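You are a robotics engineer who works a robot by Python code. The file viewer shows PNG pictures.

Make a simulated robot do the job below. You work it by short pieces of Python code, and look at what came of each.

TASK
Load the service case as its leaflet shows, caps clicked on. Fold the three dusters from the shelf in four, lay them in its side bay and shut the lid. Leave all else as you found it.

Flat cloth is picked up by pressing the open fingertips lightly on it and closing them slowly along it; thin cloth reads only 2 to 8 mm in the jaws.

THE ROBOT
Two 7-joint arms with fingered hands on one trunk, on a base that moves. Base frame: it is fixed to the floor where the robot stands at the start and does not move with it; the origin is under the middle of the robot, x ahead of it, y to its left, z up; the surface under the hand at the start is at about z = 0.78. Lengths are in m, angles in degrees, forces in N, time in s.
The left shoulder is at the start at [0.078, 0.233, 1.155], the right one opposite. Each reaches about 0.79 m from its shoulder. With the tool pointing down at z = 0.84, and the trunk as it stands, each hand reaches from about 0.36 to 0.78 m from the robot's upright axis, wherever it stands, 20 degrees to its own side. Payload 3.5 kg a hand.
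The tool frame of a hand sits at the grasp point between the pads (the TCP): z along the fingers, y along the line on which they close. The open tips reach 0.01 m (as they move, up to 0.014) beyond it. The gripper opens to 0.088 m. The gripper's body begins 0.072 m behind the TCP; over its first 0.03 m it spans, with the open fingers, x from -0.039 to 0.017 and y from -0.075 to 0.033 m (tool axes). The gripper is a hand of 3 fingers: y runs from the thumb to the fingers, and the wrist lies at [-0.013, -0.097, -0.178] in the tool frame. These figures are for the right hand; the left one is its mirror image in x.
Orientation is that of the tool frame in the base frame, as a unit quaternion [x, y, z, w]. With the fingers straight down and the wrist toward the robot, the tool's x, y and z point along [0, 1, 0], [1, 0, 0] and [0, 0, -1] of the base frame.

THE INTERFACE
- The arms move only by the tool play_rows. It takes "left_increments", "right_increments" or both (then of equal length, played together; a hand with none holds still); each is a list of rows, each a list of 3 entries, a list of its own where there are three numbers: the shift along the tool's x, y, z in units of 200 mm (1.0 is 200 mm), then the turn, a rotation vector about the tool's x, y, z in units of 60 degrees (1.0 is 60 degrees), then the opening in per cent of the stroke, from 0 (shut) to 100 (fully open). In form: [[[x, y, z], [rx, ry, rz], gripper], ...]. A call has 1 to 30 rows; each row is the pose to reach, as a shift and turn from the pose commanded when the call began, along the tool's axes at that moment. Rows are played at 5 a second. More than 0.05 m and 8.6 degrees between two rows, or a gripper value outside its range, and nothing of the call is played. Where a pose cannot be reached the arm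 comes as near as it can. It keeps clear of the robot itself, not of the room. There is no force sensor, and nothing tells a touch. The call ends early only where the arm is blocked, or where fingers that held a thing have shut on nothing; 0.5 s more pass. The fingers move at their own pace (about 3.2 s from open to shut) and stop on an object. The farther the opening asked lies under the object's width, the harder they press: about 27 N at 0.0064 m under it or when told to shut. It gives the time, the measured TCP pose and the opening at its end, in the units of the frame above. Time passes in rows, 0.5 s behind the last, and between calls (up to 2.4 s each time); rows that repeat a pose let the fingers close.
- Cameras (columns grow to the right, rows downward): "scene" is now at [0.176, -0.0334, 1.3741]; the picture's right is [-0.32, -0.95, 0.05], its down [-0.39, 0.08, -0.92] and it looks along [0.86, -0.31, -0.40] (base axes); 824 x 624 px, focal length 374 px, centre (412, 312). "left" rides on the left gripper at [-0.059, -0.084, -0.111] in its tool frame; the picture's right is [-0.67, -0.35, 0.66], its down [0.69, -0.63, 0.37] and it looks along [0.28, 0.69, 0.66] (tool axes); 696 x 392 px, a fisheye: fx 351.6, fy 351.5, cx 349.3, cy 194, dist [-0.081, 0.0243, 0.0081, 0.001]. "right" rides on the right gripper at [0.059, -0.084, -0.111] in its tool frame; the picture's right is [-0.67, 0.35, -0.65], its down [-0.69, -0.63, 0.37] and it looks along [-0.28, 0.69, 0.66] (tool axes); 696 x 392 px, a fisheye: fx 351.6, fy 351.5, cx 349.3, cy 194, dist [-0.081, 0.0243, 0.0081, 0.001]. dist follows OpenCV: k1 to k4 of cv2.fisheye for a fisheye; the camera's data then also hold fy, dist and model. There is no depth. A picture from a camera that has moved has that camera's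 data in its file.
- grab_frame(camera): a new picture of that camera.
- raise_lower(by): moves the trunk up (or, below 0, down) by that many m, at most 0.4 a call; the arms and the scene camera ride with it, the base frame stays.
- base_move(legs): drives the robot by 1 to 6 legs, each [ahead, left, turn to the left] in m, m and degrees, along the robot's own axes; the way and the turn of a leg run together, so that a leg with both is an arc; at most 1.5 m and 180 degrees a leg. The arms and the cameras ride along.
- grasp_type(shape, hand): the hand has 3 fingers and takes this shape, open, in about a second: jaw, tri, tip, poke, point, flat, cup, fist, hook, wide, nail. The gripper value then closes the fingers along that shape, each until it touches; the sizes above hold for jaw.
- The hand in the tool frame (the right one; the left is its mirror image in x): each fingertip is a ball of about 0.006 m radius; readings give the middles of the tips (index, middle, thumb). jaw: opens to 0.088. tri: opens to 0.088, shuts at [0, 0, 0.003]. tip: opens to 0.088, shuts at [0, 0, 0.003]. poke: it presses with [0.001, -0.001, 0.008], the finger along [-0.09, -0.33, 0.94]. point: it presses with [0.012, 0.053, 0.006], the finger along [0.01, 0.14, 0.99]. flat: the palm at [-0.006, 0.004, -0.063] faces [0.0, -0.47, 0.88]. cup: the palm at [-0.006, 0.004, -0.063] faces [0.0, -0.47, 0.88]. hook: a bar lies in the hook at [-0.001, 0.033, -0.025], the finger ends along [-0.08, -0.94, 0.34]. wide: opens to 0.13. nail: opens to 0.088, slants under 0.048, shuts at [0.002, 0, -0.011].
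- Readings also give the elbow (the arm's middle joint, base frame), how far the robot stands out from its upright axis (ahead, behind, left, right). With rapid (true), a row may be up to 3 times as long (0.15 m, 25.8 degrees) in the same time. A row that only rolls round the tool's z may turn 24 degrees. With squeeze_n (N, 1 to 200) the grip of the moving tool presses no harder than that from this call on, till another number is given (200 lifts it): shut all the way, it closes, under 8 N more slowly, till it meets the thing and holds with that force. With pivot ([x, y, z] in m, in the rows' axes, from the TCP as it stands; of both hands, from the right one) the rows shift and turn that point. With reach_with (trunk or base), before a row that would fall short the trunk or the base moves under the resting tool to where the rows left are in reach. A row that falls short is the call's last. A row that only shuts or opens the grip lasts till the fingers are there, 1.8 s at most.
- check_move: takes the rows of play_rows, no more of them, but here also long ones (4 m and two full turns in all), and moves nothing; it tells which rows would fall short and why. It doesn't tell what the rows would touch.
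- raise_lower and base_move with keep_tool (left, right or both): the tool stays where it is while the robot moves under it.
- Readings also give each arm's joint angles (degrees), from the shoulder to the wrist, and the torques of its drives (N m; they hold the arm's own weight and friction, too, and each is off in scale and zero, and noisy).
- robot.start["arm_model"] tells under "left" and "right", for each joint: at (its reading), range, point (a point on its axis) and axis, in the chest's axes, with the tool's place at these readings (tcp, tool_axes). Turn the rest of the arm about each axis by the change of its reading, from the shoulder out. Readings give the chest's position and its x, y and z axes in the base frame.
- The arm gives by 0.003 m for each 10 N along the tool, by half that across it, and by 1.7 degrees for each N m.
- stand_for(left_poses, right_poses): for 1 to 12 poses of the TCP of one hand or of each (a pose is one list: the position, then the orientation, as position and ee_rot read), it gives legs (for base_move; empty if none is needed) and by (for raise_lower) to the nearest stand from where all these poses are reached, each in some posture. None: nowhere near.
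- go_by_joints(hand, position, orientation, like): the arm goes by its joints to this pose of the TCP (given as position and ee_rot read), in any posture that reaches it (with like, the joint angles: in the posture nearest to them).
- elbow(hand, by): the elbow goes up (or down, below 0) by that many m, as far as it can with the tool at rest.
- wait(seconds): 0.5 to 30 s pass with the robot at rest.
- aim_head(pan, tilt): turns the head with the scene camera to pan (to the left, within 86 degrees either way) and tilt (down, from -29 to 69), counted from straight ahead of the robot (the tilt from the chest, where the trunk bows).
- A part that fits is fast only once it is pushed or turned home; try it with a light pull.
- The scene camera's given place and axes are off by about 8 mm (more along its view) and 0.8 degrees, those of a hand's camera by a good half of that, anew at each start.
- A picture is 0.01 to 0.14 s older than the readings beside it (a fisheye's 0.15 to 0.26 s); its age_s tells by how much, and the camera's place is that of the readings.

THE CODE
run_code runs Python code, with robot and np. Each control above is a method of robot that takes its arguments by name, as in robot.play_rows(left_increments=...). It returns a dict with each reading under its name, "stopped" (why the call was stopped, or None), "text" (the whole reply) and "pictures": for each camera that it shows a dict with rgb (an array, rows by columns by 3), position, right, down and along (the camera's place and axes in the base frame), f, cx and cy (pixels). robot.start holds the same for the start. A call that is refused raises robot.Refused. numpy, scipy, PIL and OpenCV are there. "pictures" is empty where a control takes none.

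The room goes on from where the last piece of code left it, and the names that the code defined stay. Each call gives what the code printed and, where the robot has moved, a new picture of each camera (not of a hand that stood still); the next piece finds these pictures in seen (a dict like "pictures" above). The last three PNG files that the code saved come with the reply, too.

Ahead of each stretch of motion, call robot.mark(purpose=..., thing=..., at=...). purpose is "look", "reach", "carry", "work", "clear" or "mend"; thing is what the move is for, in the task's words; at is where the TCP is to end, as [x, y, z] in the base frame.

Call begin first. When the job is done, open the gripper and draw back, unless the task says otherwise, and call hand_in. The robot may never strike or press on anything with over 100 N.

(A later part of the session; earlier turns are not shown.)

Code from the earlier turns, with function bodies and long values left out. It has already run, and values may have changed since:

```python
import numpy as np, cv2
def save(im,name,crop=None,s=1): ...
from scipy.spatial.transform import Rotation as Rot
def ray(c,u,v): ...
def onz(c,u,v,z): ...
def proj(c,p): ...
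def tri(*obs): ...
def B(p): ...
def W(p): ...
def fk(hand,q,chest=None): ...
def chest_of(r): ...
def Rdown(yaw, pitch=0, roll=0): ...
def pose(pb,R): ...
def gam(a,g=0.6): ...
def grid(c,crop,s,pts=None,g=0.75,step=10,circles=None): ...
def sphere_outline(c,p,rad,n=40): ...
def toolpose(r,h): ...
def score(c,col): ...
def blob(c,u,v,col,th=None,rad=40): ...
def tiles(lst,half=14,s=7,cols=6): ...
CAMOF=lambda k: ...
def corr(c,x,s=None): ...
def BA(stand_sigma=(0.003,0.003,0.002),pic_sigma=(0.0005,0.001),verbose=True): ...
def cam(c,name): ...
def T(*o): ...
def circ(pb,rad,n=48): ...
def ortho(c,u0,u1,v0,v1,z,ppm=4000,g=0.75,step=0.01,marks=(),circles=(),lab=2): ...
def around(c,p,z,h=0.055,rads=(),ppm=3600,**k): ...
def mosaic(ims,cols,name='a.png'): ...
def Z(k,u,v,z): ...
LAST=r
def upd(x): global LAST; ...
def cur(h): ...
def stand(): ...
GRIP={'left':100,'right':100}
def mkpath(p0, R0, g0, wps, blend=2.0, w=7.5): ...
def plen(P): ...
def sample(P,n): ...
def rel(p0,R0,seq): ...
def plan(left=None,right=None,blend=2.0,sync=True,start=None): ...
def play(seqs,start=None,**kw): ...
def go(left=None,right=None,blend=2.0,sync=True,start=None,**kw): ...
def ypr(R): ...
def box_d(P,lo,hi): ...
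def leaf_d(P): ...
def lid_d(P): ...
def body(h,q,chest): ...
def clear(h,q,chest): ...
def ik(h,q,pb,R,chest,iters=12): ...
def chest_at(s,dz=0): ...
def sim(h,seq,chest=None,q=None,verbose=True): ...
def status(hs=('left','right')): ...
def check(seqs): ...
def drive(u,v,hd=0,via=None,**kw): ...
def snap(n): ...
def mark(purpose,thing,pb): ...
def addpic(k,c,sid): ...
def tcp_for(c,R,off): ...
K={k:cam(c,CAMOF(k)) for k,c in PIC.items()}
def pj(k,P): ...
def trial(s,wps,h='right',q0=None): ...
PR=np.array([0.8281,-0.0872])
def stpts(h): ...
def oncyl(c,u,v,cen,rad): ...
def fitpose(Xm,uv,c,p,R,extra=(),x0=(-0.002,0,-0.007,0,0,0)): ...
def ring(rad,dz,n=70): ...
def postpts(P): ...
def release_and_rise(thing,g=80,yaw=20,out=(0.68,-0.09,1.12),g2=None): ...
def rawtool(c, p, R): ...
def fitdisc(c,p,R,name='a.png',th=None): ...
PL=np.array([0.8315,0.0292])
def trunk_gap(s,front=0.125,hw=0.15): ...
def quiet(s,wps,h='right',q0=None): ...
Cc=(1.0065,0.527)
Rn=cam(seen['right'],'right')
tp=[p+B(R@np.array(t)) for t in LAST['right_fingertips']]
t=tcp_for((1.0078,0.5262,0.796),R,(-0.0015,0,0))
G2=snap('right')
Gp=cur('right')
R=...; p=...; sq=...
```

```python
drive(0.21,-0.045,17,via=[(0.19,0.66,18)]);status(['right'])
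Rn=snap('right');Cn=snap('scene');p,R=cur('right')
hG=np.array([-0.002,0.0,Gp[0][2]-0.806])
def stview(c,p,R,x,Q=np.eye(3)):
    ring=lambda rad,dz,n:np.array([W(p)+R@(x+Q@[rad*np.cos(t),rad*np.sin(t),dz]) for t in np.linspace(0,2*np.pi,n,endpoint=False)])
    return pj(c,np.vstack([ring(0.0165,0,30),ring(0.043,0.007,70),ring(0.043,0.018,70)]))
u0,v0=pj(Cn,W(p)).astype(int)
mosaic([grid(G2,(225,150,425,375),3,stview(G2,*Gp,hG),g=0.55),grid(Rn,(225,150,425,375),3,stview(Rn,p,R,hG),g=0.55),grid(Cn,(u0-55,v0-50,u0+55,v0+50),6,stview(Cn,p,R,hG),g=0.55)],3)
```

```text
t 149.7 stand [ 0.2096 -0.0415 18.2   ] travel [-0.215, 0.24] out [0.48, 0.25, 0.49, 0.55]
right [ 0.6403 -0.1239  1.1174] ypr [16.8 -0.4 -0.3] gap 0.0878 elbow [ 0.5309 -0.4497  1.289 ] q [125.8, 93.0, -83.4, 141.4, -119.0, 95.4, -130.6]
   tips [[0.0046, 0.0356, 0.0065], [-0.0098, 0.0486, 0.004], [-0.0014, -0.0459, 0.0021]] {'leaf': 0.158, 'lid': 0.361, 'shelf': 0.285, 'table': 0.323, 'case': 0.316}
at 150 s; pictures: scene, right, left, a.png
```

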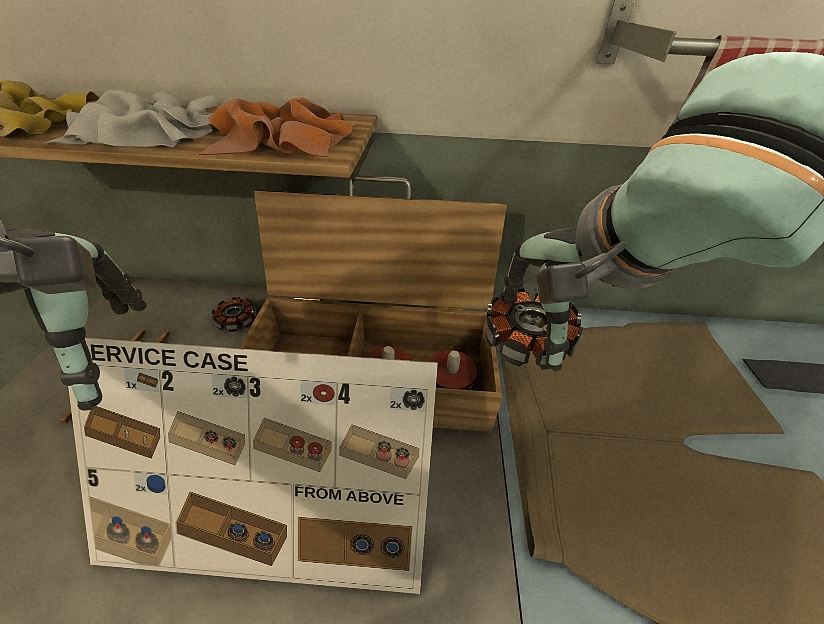

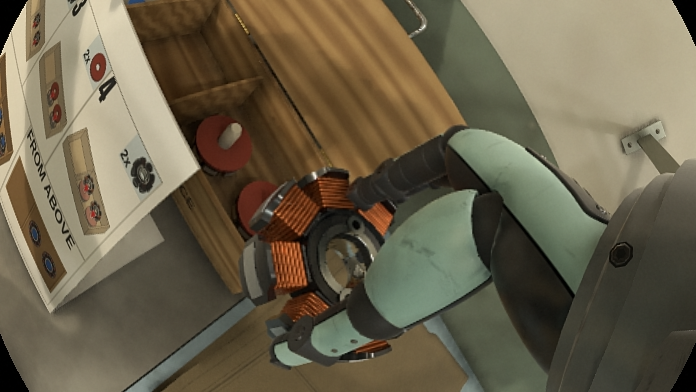

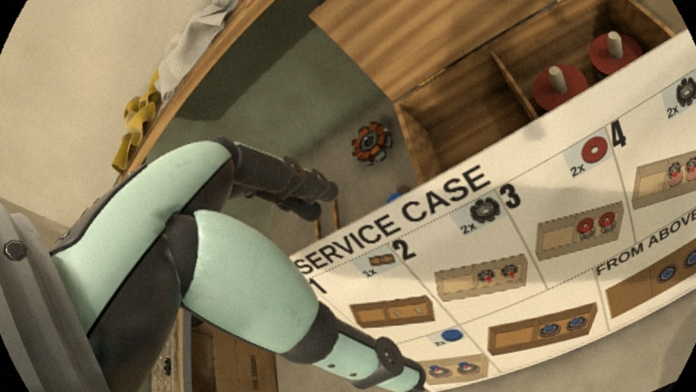

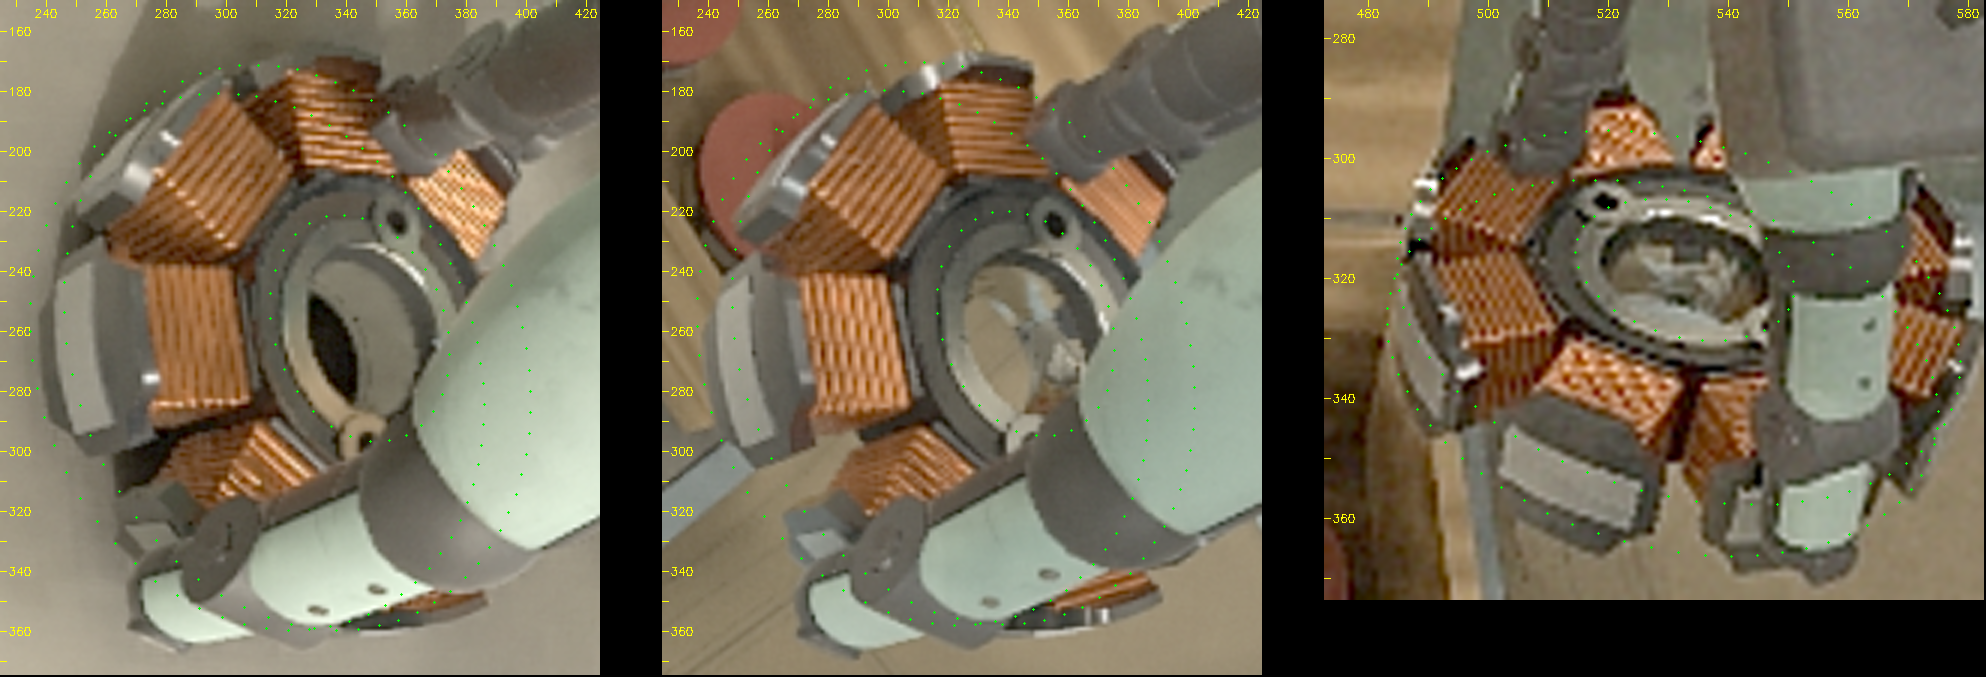

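```python
def stfit(ears,pairs,G,Gp,c,p,R):
    e1,e2=Z(G,*ears[0],0.806),Z(G,*ears[1],0.806);cen=(e1+e2)/2;x0=Gp[1].T@W(cen-Gp[0]);print('at grasp',x0,np.linalg.norm(e1-e2))
    Xm=np.array([Gp[1].T@W(Z(G,*a,0.8055)-cen) for a,b in pairs]);uv=np.array([b for a,b in pairs])
    return fitpose(Xm,uv,c,p,R,x0=list(x0)+[0,0,0])
pairs=[((356.7,224),(355.7,224.7)),((273,237.5),(271,240.5)),((302,238),(301,241)),((308,284),(307,286)),((276,287),(275,289)),((299,181),(296,184)),((322,203),(319,205)),((304,233),(301,235)),((276,208),(273,210)),((321,174),(318,177)),((326,206),(322,208)),((393,218),(393,217)),((384,235),(384,234)),((313,290),(312,292))]
x=stfit(((356.7,224),(347,297)),pairs,G2,Gp,Rn,p,R)
Q=Rot.from_rotvec([x[3],x[4],0]).as_matrix();off=x[:3]
R=Rdown(20)@Q.T;p=tcp_for((*PR,0.91),R,off)
sq=plan(right=[((0.79,-0.09,1.03),R,0,0.04),((p[0],p[1],0.95),R,0,0.035),(p,R,0,0.02)])
sim('right',sq['right']);play(sq);status(['right'])
```

```text
at grasp [-0.0045  0.0018 -0.0072] 0.034874502263977786
fit [-0.0045  0.0008 -0.0066] [-0.1204 -2.7462 -0.7275] res [-0.2 -0.1 -0.4  0.2 -1.1 -0.7  0.1 -0.4 -0.2  0.4 -0.4  0.1  0.5 -0.
  0.9  0.3 -0.   1.5 -0.2 -0.7  1.6 -0.2 -0.2  0.3 -0.1  0.6  0.3 -0.6]
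right n 12 err 0.0001 {'leaf': 0.055, 'lid': 0.112, 'shelf': 0.178, 'table': 0.178, 'case': 0.078} q [  92.   70.  -94.  105. -138.   55. -123.] elbow [ 0.6272 -0.3775  1.1854] ext 0.404
t 152.9 stand [ 0.2096 -0.0415 18.2   ] travel [-0.215, 0.24] out [0.64, 0.25, 0.49, 0.52]
right [ 0.8258 -0.0828  0.904 ] ypr [20.  -0.1  2.7] gap 0.0878 elbow [ 0.625  -0.3799  1.186 ] q [91.4, 70.8, -93.4, 106.3, -138.5, 56.1, -122.4]
   tips [[0.0046, 0.0356, 0.0065], [-0.0098, 0.0486, 0.004], [-0.0009, -0.0461, 0.0022]] {'leaf': 0.057, 'lid': 0.116, 'shelf': 0.193, 'table': 0.181, 'case': 0.081}
at 153 s; pictures: scene, right
```

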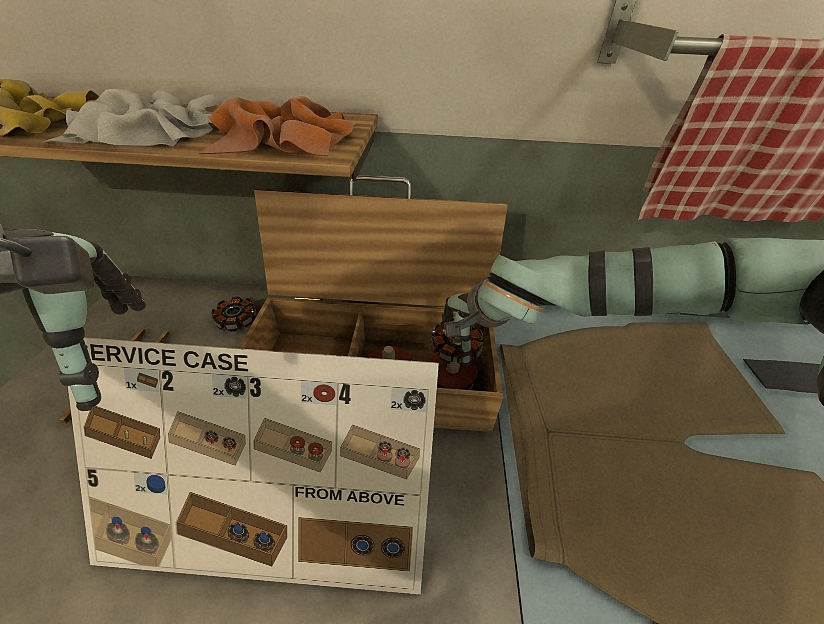

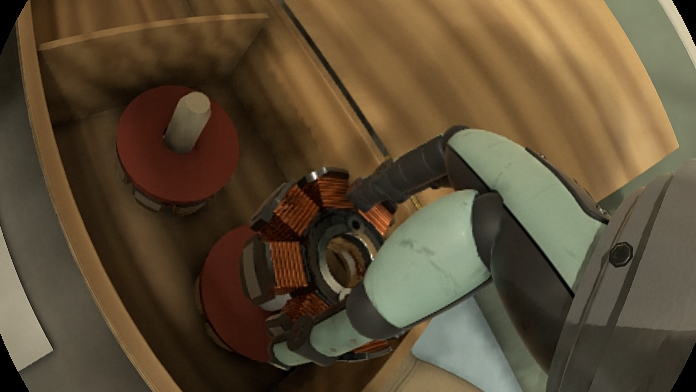

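```python
Rn=cam(seen['right'],'right');Ln=snap('left');p,R=cur('right')
h=p+B(R@off);print('hub',h,'post',PR)
def postpts(P): return np.vstack([circ((*P,0.8655),0.008,16),circ((*P,0.829),0.0102,24),circ((*P,0.829),0.046,60),circ((*P,0.857),0.0102,24)])
al=np.vstack([postpts(PR),postpts(PL),circ(h,0.0165,30),circ(h-[0,0,0.007],0.043,70)])
u0,v0=pj(Ln,W(h)).astype(int)
mosaic([grid(Rn,(140,70,420,375),3,pj(Rn,al),g=0.55),grid(Ln,(u0-50,0,u0+50,100),6,pj(Ln,al),g=0.6)],2)
mosaic([around(Rn,h,h[2],h=0.025,rads=(0.0165,),ppm=8000,g=0.5),around(Ln,h,h[2],h=0.025,rads=(0.0165,),ppm=8000,g=0.5),around(Rn,PL,0.8655,h=0.025,rads=(0.008,),ppm=8000,g=0.5)],3,'b.png')
```

```text
hub [ 0.8282 -0.0871  0.9104] post [ 0.8281 -0.0872]
at 153 s; pictures: a.png, b.png
```

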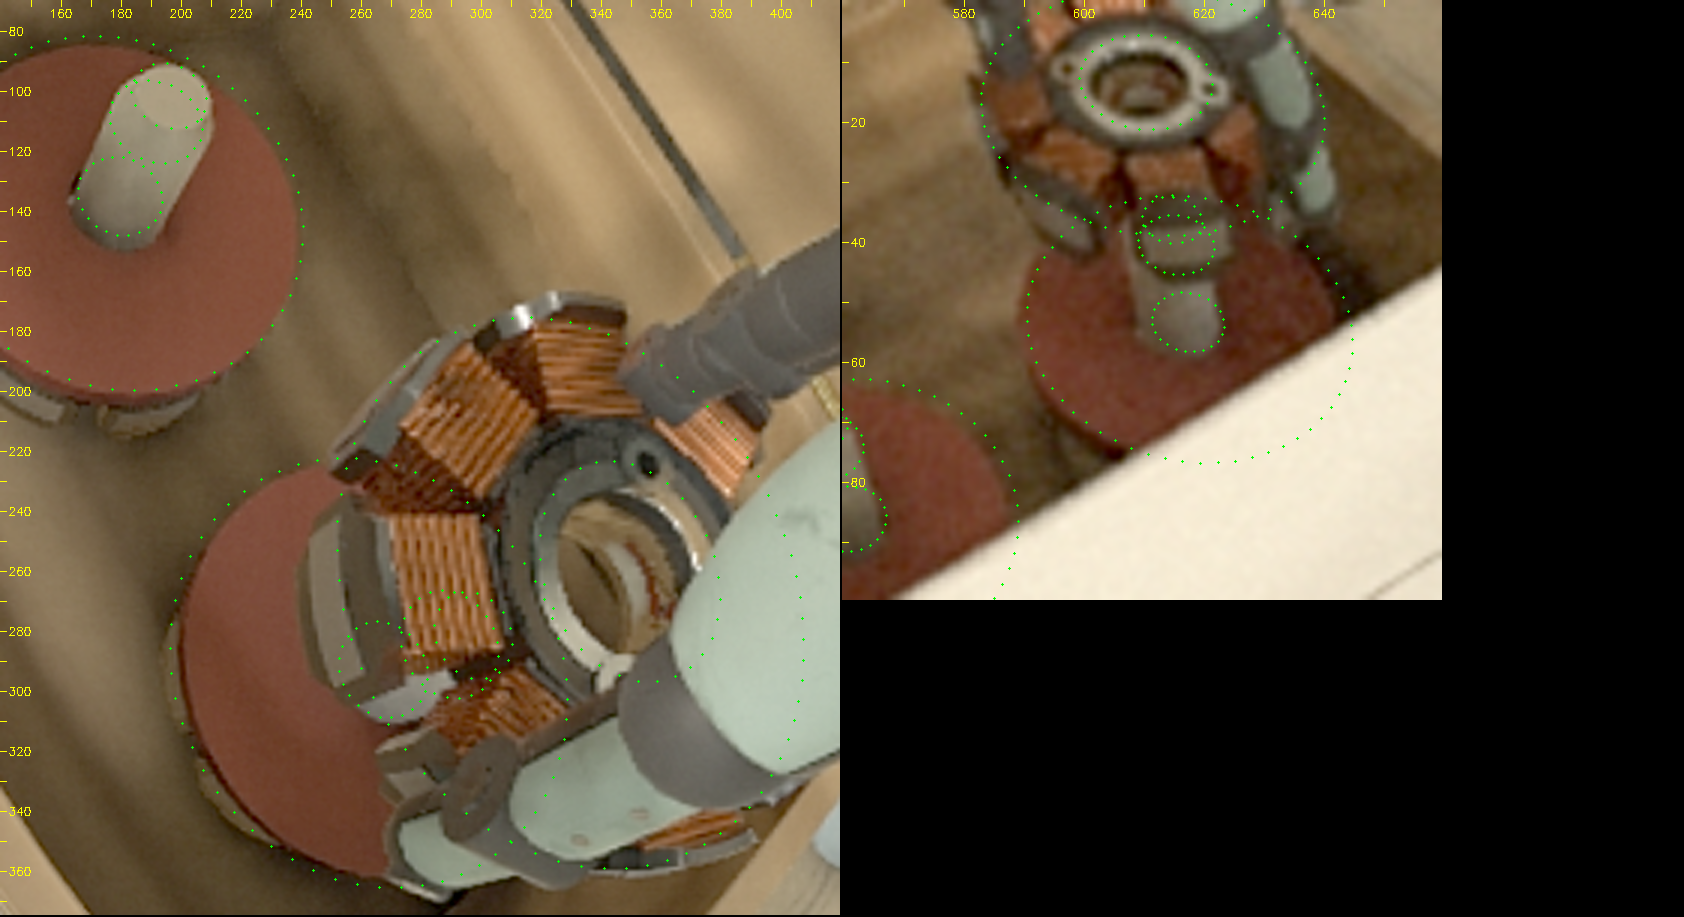

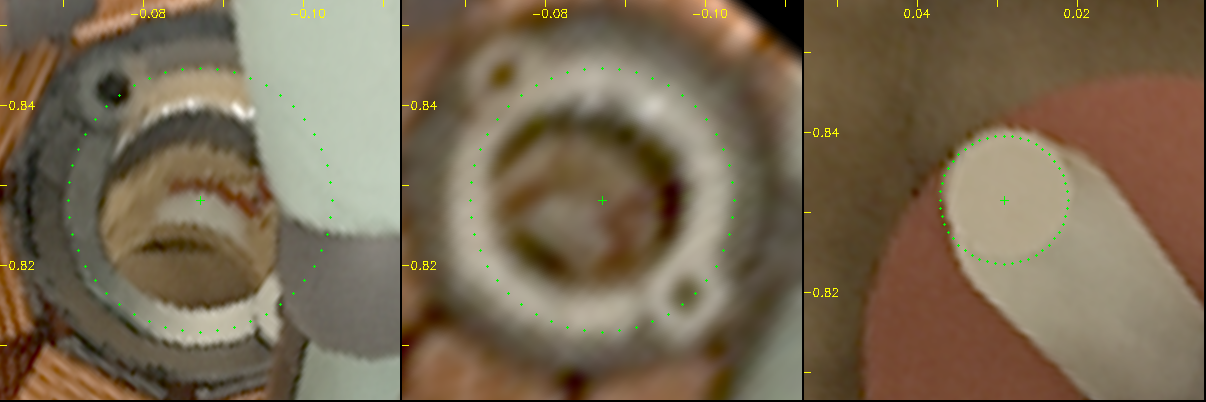

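```python
p,R=cur('right');t=p+[0.0004,-0.0003,0]
go(right=[((t[0],t[1],0.893),R,0,0.01),((t[0],t[1],0.868),None,0,0.008),((t[0],t[1],0.8475),None,0,0.009)],blend=1.0)
status(['right']);print(LAST['right_joint torques'])
```

```text
t 154.8 stand [ 0.2096 -0.0415 18.1   ] travel [-0.215, 0.24] out [0.64, 0.25, 0.49, 0.52]
right [ 0.828  -0.0836  0.8489] ypr [19.9  0.2  2.8] gap 0.0814 elbow [ 0.6313 -0.3723  1.154 ] q [84.7, 66.9, -93.7, 102.7, -145.8, 52.4, -116.7]
   tips [[0.0046, 0.0356, 0.0065], [-0.0101, 0.049, 0.0035], [-0.0021, -0.0464, 0.0021]] {'leaf': 0.07, 'lid': 0.096, 'shelf': 0.216, 'table': 0.126, 'case': 0.026}
[10.89, 1.95, 6.47, 1.96, 0.23, -0.38, 0.17]
at 155 s; pictures: scene, right
```

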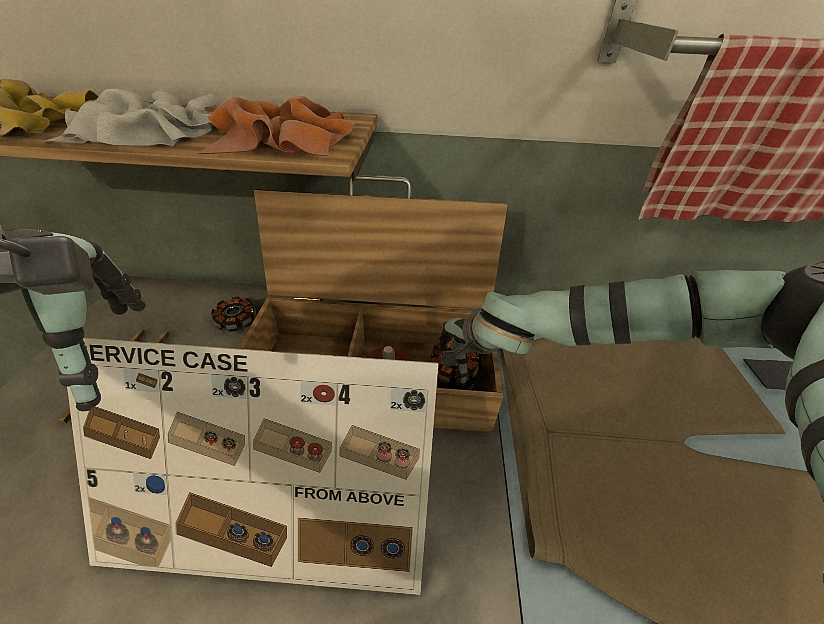

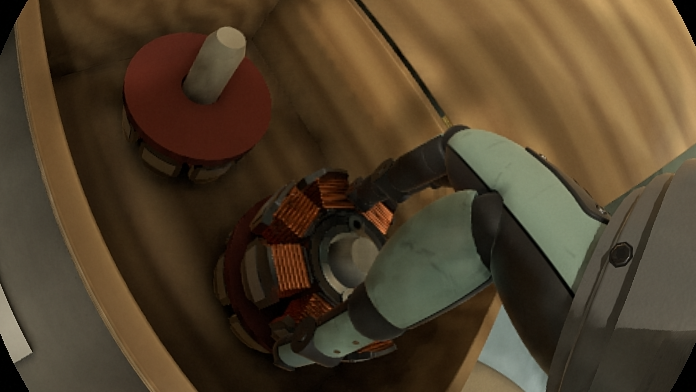

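```python
release_and_rise('third stator',g=80,yaw=18,g2=81);status(['right'])
for s in [(0.30,0.93,14),(0.31,0.92,12),(0.29,0.91,18),(0.28,0.90,20)]:
    print(s,trunk_gap(np.array(s)))
    for yaw in (-28,):
        print(quiet(s,[((0.78,0.58,0.92),Rdown(-10),0,.06),((0.95,0.42,0.865),Rdown(yaw),0,.06),((0.979,0.3865,0.84),None,0,.04),((0.979,0.3865,0.796),None,0,.04)]))
```

```text
gap 0.1082
right n 11 err 0.0001 {'leaf': 0.056, 'lid': 0.097, 'shelf': 0.167, 'table': 0.132, 'case': 0.032} q [ 124.   85.  -86.  132. -121.   91. -131.] elbow [ 0.56   -0.4175  1.2949] ext 0.293
t 159.4 stand [ 0.2096 -0.0415 18.2   ] travel [-0.215, 0.24] out [0.5, 0.25, 0.49, 0.53]
right [ 0.6799 -0.0908  1.1198] ypr [17.9  0.   0.2] gap 0.1045 elbow [ 0.5573 -0.4192  1.294 ] q [124.0, 85.5, -85.5, 132.2, -120.8, 91.7, -131.4]
   tips [[0.005, 0.0582, -0.0035], [-0.0093, 0.0574, -0.001], [0.0003, -0.0591, -0.0029]] {'leaf': 0.143, 'lid': 0.325, 'shelf': 0.235, 'table': 0.322, 'case': 0.307}
(0.3, 0.93, 14) 0.068945087521761
(np.float64(0.00017567446480449457), {'leaf': np.float64(0.0753765740290895), 'lid': np.float64(0.07322103672669407), 'shelf': np.float64(0.05135109730825905), 'table': np.float64(0.07101177802134165), 'case': np.float64(0.07102605164971768)}, array([  68.0752,   75.0141, -106.6796,   42.7161,  -73.2883,   25.1218,
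       -158.8768]), np.float64(0.5677500345384621))
(0.31, 0.92, 12) 0.054560029049241836
(np.float64(0.00014301364963814308), {'leaf': np.float64(0.06567418611812294), 'lid': np.float64(0.07322159204033186), 'shelf': np.float64(0.05195579548627106), 'table': np.float64(0.07100773668025687), 'case': np.float64(0.07101260643867158)}, array([  71.358 ,   75.2123, -108.1915,   48.7966,  -84.7181,   24.7499,
       -147.3133]), np.float64(0.5584724918734987))
(0.29, 0.91, 18) 0.05739469959537826
(np.float64(0.00018278388957700104), {'leaf': np.float64(0.07431999927837278), 'lid': np.float64(0.07324271178848105), 'shelf': np.float64(0.04877401280358884), 'table': np.float64(0.07100925189140797), 'case': np.float64(0.07101956015859336)}, array([  69.2098,   79.653 , -112.3998,   48.5548,  -74.8277,   21.6113,
       -150.1804]), np.float64(0.5588672216066985))
(0.28, 0.9, 20) 0.05491533351733705
(np.float64(0.00018121085768188657), {'leaf': np.float64(0.07430846381437327), 'lid': np.float64(0.07324203031267189), 'shelf': np.float64(0.04808150263763496), 'table': np.float64(0.0710095399479527), 'case': np.float64(0.07102084998988623)}, array([  68.756 ,   80.5749, -113.4402,   48.5645,  -73.5801,   21.1777,
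       -149.4238]), np.float64(0.5588504709778611))
at 159 s; pictures: scene, right
```

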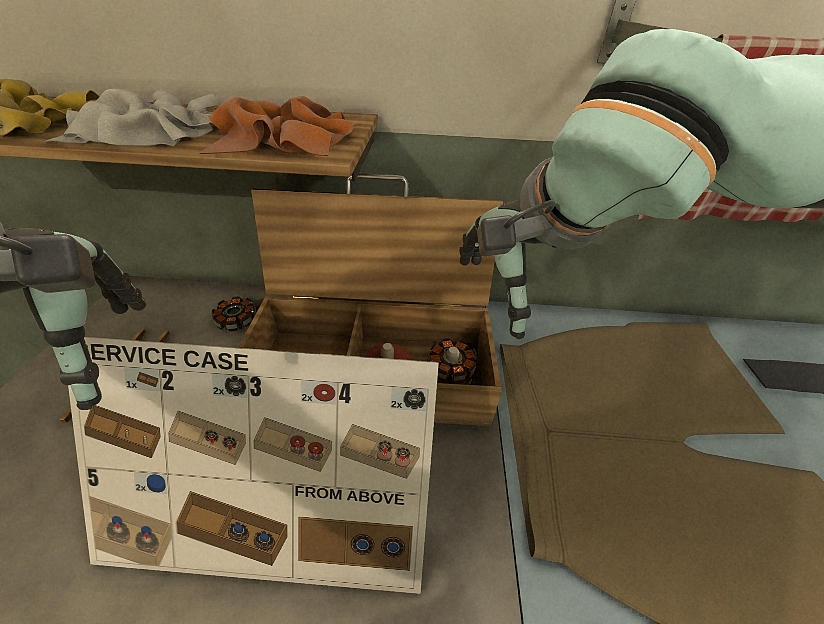

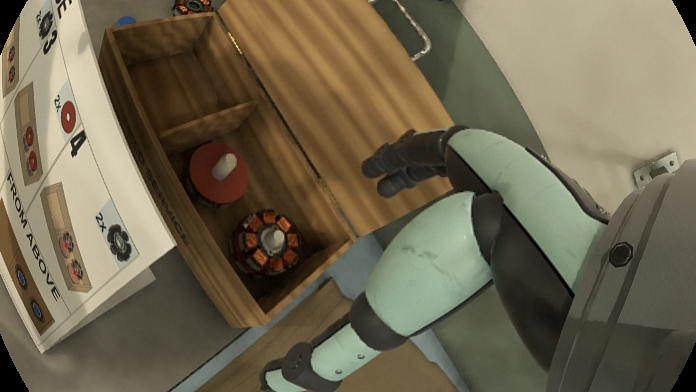

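```python
addpic('R14',seen['right'],8);addpic('C14',seen['scene'],8);addpic('L14',robot.grab_frame(camera='left')['pictures']['left'],8)
mosaic([around(K[k],P,0.8655,h=0.03,rads=(0.008,),ppm=6000,g=0.55) for P in (PL,PR) for k in ('R14','C14','L14')],3)
mosaic([ortho(K[k],0.70,0.98,-0.2,0.32,0.88,2200) for k in ('R12','R14')],1,'b.png')
```

```text
at 159 s; pictures: a.png, b.png
```

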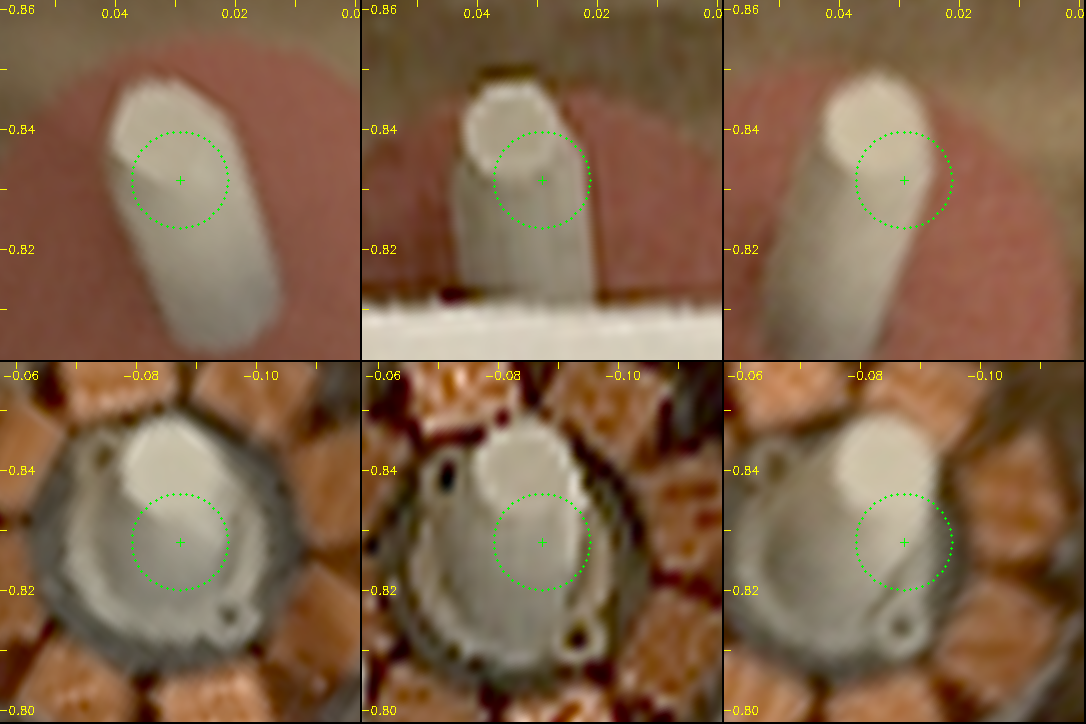

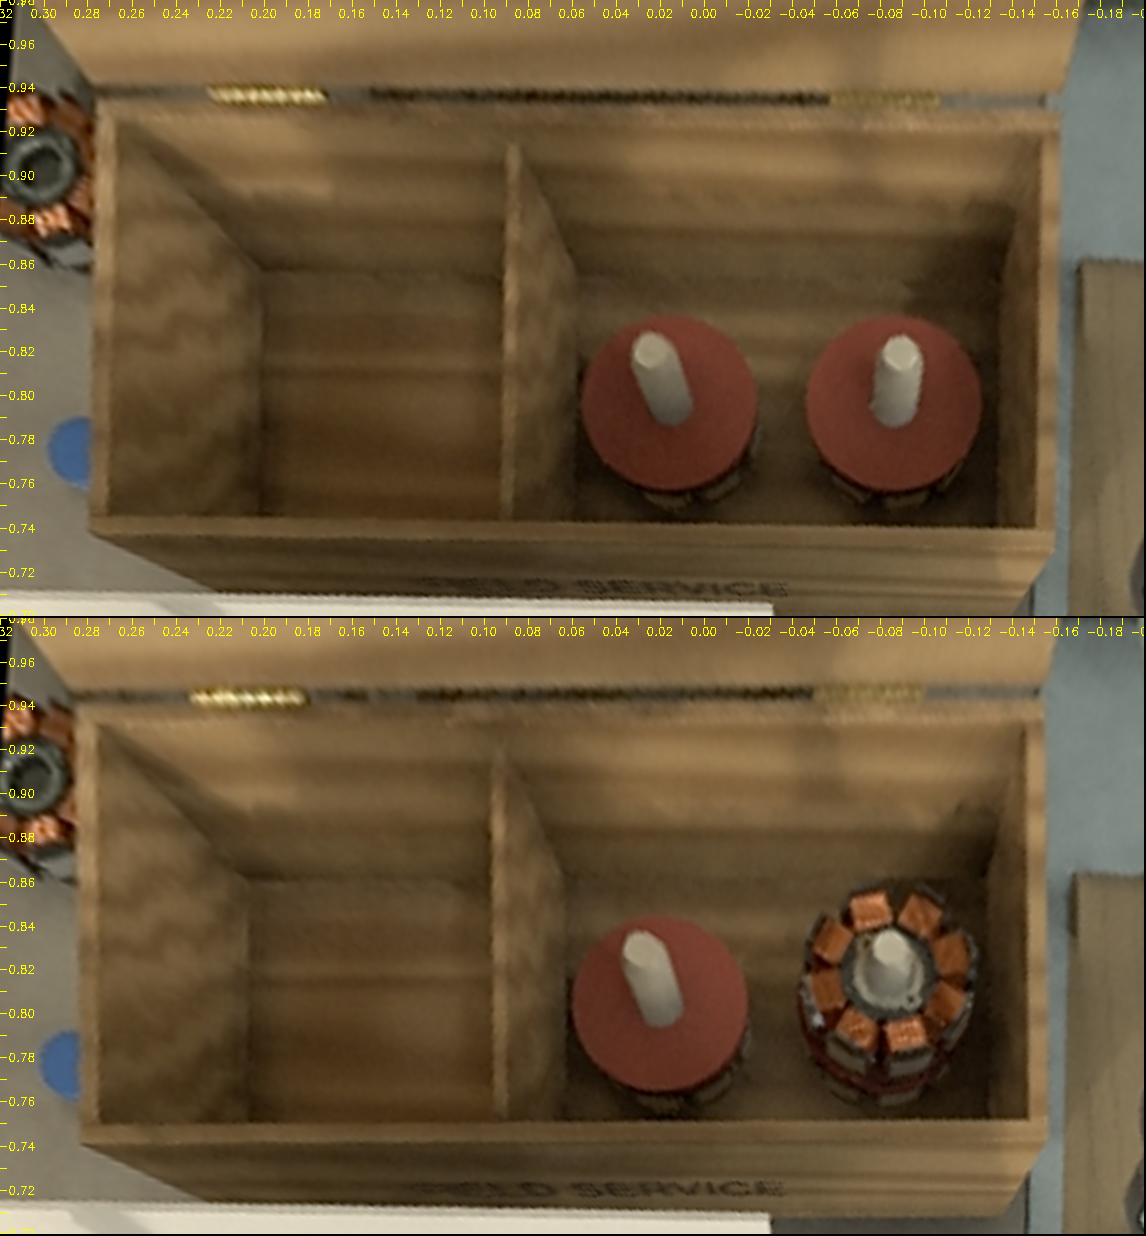

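```python
PL=np.array([0.8395,0.0335]);PR=np.array([0.8400,-0.0848])
Dd=(0.979,0.3865)
mark('reach','fourth stator',(*Dd,0.797))
drive(0.285,0.905,18,via=[(0.195,0.72,18),(0.22,0.85,18)])
status(['right']);print(trunk_gap(stand()))
R=Rdown(-28);p=tcp_for((*Dd,0.84),R,(-0.001,0,0))
sq=plan(right=[((0.78,0.68,0.93),Rdown(0),81,0.045),((0.85,0.55,0.88),Rdown(-15),81,0.04),((0.955,0.415,0.86),R,81,0.04),(p,R,81,0.025)])
q=sim('right',sq['right']);sim('right',[(p-[0,0,0.045],R,0)],q=q);check(sq)
```

```text
t 165.8 stand [ 0.2916  0.9239 17.    ] travel [-0.214, 0.241] out [0.5, 0.25, 0.49, 0.53]
right [0.7591 0.8698 1.1196] ypr [17.  -0.3 -0.1] gap 0.1045 elbow [0.6304 0.5424 1.295 ] q [124.3, 85.4, -85.5, 132.2, -120.7, 92.2, -131.6]
   tips [[0.005, 0.0582, -0.0035], [-0.0093, 0.0574, -0.001], [0.0003, -0.0591, -0.0029]] {'leaf': 0.241, 'lid': 0.438, 'shelf': 0.141, 'table': 0.319, 'case': 0.44}
0.06874854149769834
right n 18 err 0.0001 {'leaf': 0.083, 'lid': 0.074, 'shelf': 0.052, 'table': 0.115, 'case': 0.083} q [  72.   84. -109.   50.  -77.   28. -157.] elbow [0.6464 0.5048 1.1494] ext 0.557
right n 1 err 0.0001 {'leaf': 0.079, 'lid': 0.075, 'shelf': 0.092, 'table': 0.07, 'case': 0.072} q [  65.   78. -105.   42.  -70.   25. -160.] elbow [0.6553 0.5154 1.1129] ext 0.568
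every row is in reach
right fingertips at the last pose, as now bent (base frame): [[1.062, 0.269, 0.843], [1.054, 0.257, 0.841], [0.961, 0.328, 0.843]]
at 166 s; pictures: scene, right, left
```

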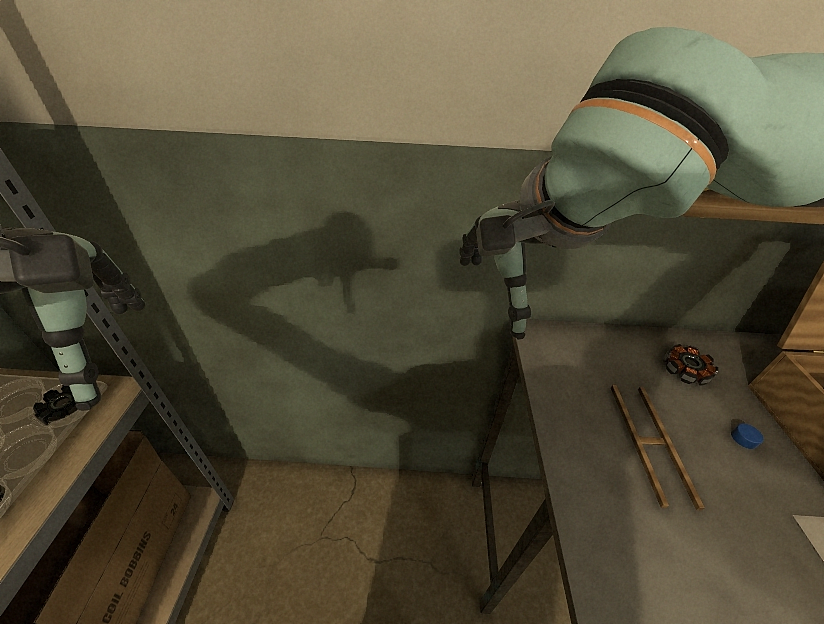

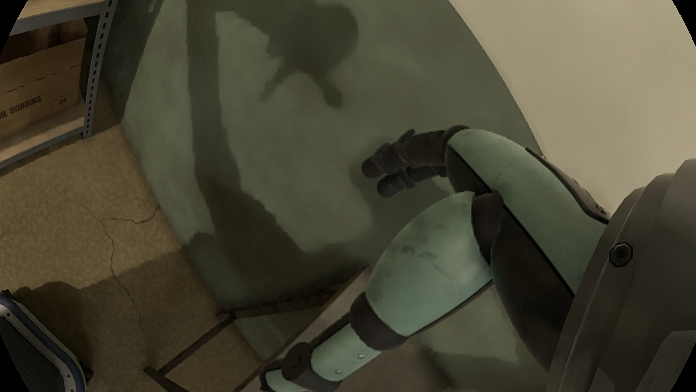

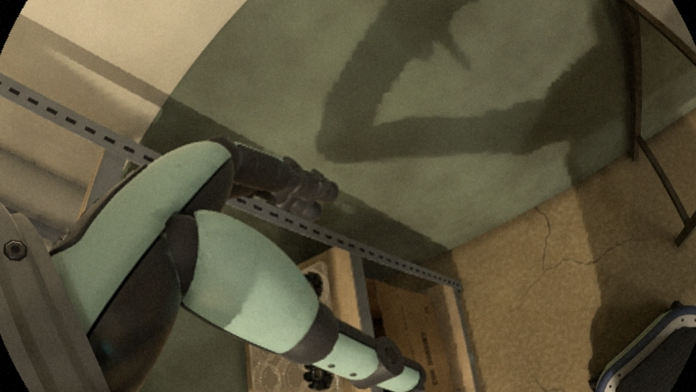

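```python
play(sq);status(['right'])
```

```text
t 170.2 stand [ 0.2912  0.9236 17.    ] travel [-0.214, 0.241] out [0.56, 0.25, 0.49, 0.78]
right [0.9798 0.386  0.8393] ypr [-28.1  -0.1   0.1] gap 0.1045 elbow [0.6422 0.5013 1.151 ] q [72.4, 84.6, -107.7, 50.7, -78.6, 28.4, -155.7]
   tips [[0.005, 0.0582, -0.0035], [-0.0093, 0.0574, -0.001], [0.0003, -0.0591, -0.0029]] {'leaf': 0.08, 'lid': 0.071, 'shelf': 0.058, 'table': 0.117, 'case': 0.081}
at 170 s; pictures: scene, right
```

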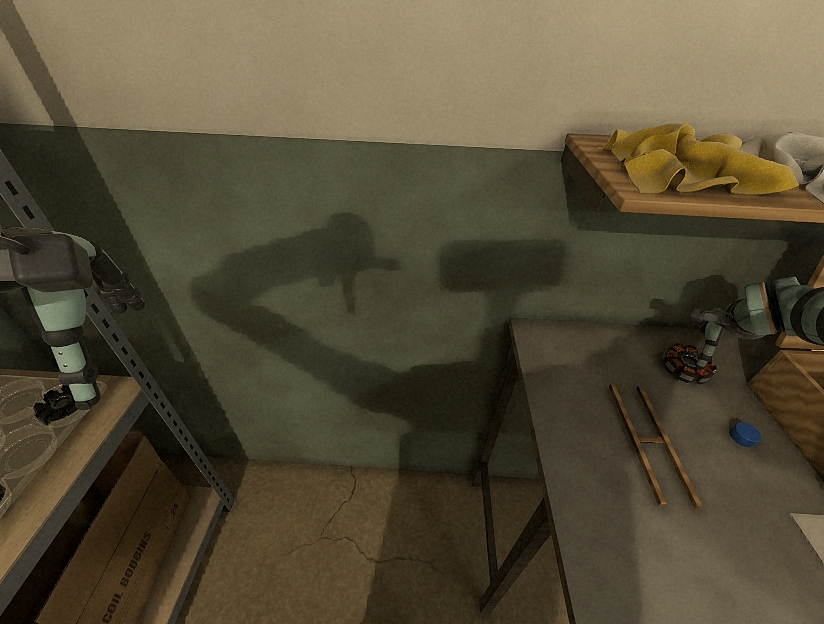

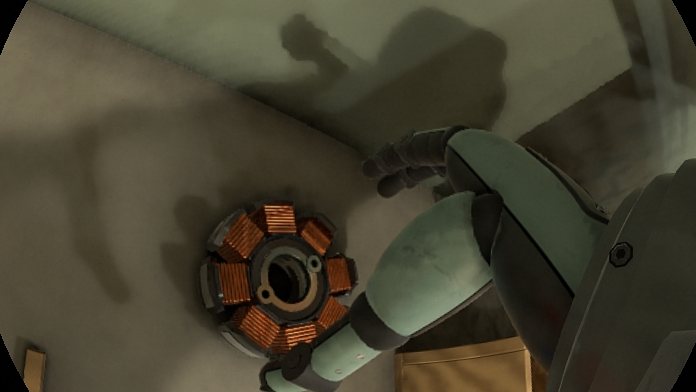

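```python
Rn=cam(seen['right'],'right');p,R=cur('right')
tp=[p+B(R@np.array(t)) for t in LAST['right_fingertips']];print(tp)
mosaic([ortho(Rn,0.91,1.05,0.32,0.455,0.806,5500,marks=[Dd]+tp,circles=[(*Dd,0.0165),(*Dd,0.043)],g=0.55)],1)
```

```text
[array([1.0336, 0.363 , 0.8427]), array([1.0261, 0.3508, 0.8402]), array([0.9279, 0.4141, 0.8423])]
at 170 s; pictures: a.png
```

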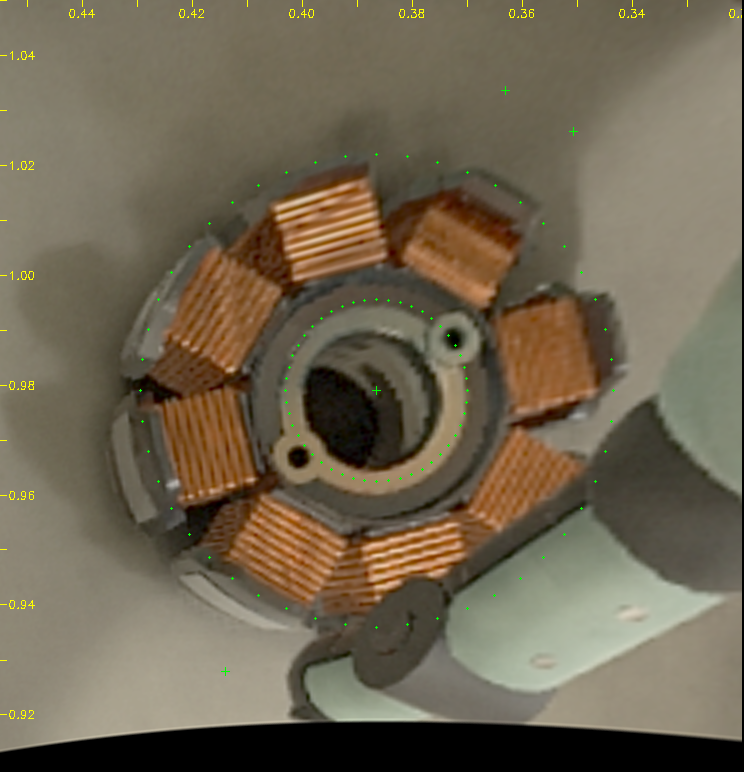

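```python
R=Rdown(-31);t=tcp_for((0.9778,0.3867,0.796),R,(0.0,0,0))
sq=plan(right=[((t[0],t[1],0.82),R,80,0.014),(t,R,79,0.014)],blend=1.0);sq['right']+=[(t,R,79),(t,R,0),(t,R,0)]
play(sq,squeeze_n=18);status(['right'])
G2=snap('right');Gp=cur('right')
if LAST['right_finger_gap']>0.075:
    mark('carry','fourth stator',(0.84,0.033,0.845))
    p,R=cur('right')
    sq=plan(right=[(p+[-0.003,0.003,0.04],None,0,0.018),((0.86,0.54,0.87),Rdown(-15),0,0.035),((0.77,0.68,0.95),Rdown(0),0,0.04),((0.745,0.85,1.12),Rdown(17),0,0.042)],blend=2.5)
    sim('right',sq['right']);play(sq);status(['right'])
```

```text
t 173.2 stand [ 0.2912  0.9236 17.    ] travel [-0.214, 0.241] out [0.55, 0.25, 0.49, 0.77]
right [0.9782 0.388  0.7971] ypr [-30.8   0.1   0.5] gap 0.0832 elbow [0.6524 0.5112 1.1229] q [67.2, 79.3, -107.6, 46.3, -77.9, 24.4, -149.6]
   tips [[0.0062, 0.0491, 0.0014], [-0.0101, 0.0485, 0.0031], [0.0008, -0.0469, 0.0019]] {'leaf': 0.077, 'lid': 0.075, 'shelf': 0.088, 'table': 0.075, 'case': 0.073}
right n 21 err 0.0038 {'leaf': 0.079, 'lid': 0.076, 'shelf': 0.061, 'table': 0.076, 'case': 0.074} q [ 128.   89.  -90.  135. -119.   90. -132.] elbow [0.6145 0.5253 1.2952] ext 0.277
STOPPED: stopped in row 8 (right hand): the held thing left the tool; the commanded pose is now the measured one
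t 175.0 stand [ 0.2912  0.9236 17.    ] travel [-0.214, 0.241] out [0.5, 0.25, 0.49, 0.65]
right [0.9036 0.485  0.8573] ypr [-21.3   0.2  -0.3] gap 0.0563 elbow [0.5812 0.4656 1.211 ] q [88.0, 101.8, -116.6, 94.5, -132.3, 35.2, -110.1]
   tips [[0.0051, 0.0392, 0.0034], [-0.0085, 0.0273, 0.0034], [-0.001, -0.0337, 0.0027]] {'leaf': 0.088, 'lid': 0.183, 'shelf': 0.073, 'table': 0.135, 'case': 0.177}
at 175 s; pictures: scene, right
```

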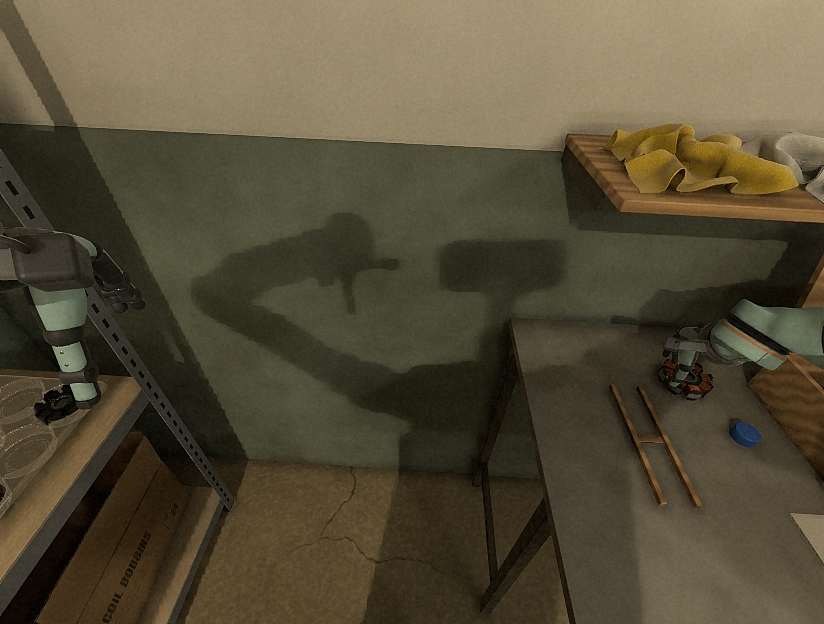

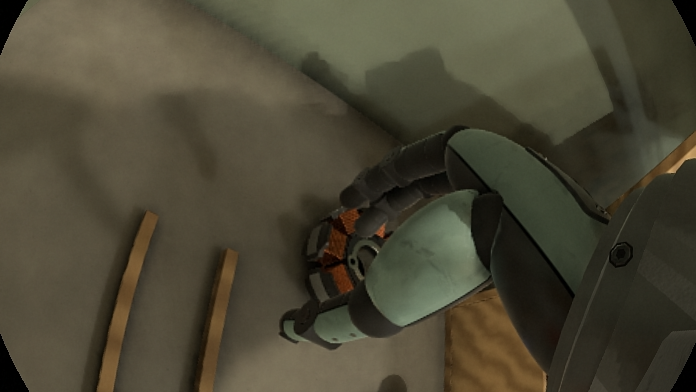

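```python
Rn=cam(seen['right'],'right');Cn=cam(seen['scene'],'scene')
c0=Z(Cn,686,377,0.806);print(c0)
mosaic([around(Rn,c0,0.806,h=0.07,rads=(0.0165,0.043),g=0.55,ppm=4500),around(Cn,c0,0.806,h=0.07,rads=(0.0165,0.043),g=0.55,ppm=4500),grid(G2,(225,150,425,375),3,g=0.55)],3)
```

```text
[0.9312 0.4197 0.806 ]
at 175 s; pictures: a.png
```

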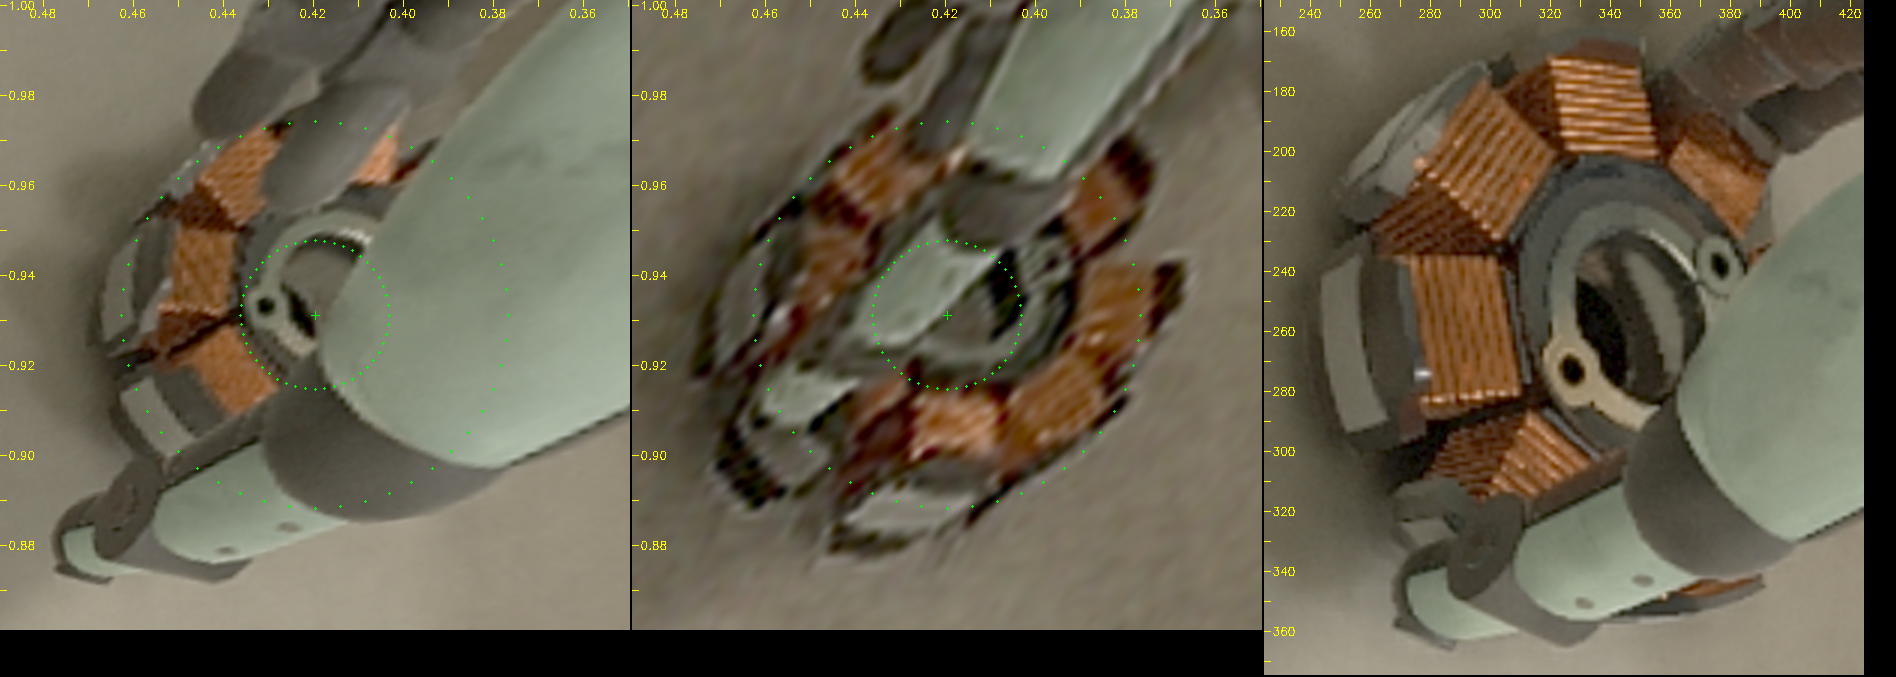

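```python
Dd=(0.9365,0.414);mark('mend','fourth stator',(*Dd,0.795))
GRIP['right']=45
for yaw in (-52,-8):
    R=Rdown(yaw);p=tcp_for((*Dd,0.845),R,(-0.0015,0,0))
    sq=plan(right=[(p+[0,0,0.01],R,81,0.016),(p,R,81,0.012)])
    q=sim('right',sq['right']);sim('right',[(p-[0,0,0.05],R,0)],q=q)
play(sq);status(['right'])
```

```text
right n 8 err 0.0001 {'leaf': 0.088, 'lid': 0.116, 'shelf': 0.053, 'table': 0.12, 'case': 0.119} q [  84.   89. -117.   72. -120.   47. -102.] elbow [0.6313 0.4948 1.1853] ext 0.509
right n 1 err 0.0001 {'leaf': 0.093, 'lid': 0.113, 'shelf': 0.083, 'table': 0.07, 'case': 0.109} q [  77.   83. -117.   66. -120.   41.  -95.] elbow [0.648  0.5066 1.1562] ext 0.523
right n 8 err 0.0391 {'leaf': 0.045, 'lid': 0.098, 'shelf': 0.067, 'table': 0.12, 'case': 0.101} q [  56.   95.  -85.   68.  -75.   24. -172.] elbow [0.5933 0.4633 1.1644] ext 0.519
right n 1 err 0.0363 {'leaf': 0.028, 'lid': 0.094, 'shelf': 0.116, 'table': 0.07, 'case': 0.089} q [  45.   89.  -74.   62.  -77.   22. -172.] elbow [0.5998 0.4662 1.1243] ext 0.533
t 177.4 stand [ 0.2912  0.9236 17.    ] travel [-0.214, 0.241] out [0.53, 0.25, 0.49, 0.72]
right [0.9349 0.4183 0.8511] ypr [-9.   0.  -0.2] gap 0.1043 elbow [0.5838 0.4588 1.168 ] q [50.5, 97.1, -77.1, 70.9, -83.4, 26.1, -171.6]
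   tips [[0.0045, 0.0573, -0.0025], [-0.0091, 0.058, -0.0007], [0.0003, -0.0582, -0.0032]] {'leaf': 0.044, 'lid': 0.103, 'shelf': 0.074, 'table': 0.128, 'case': 0.107}
at 177 s; pictures: scene, right
```

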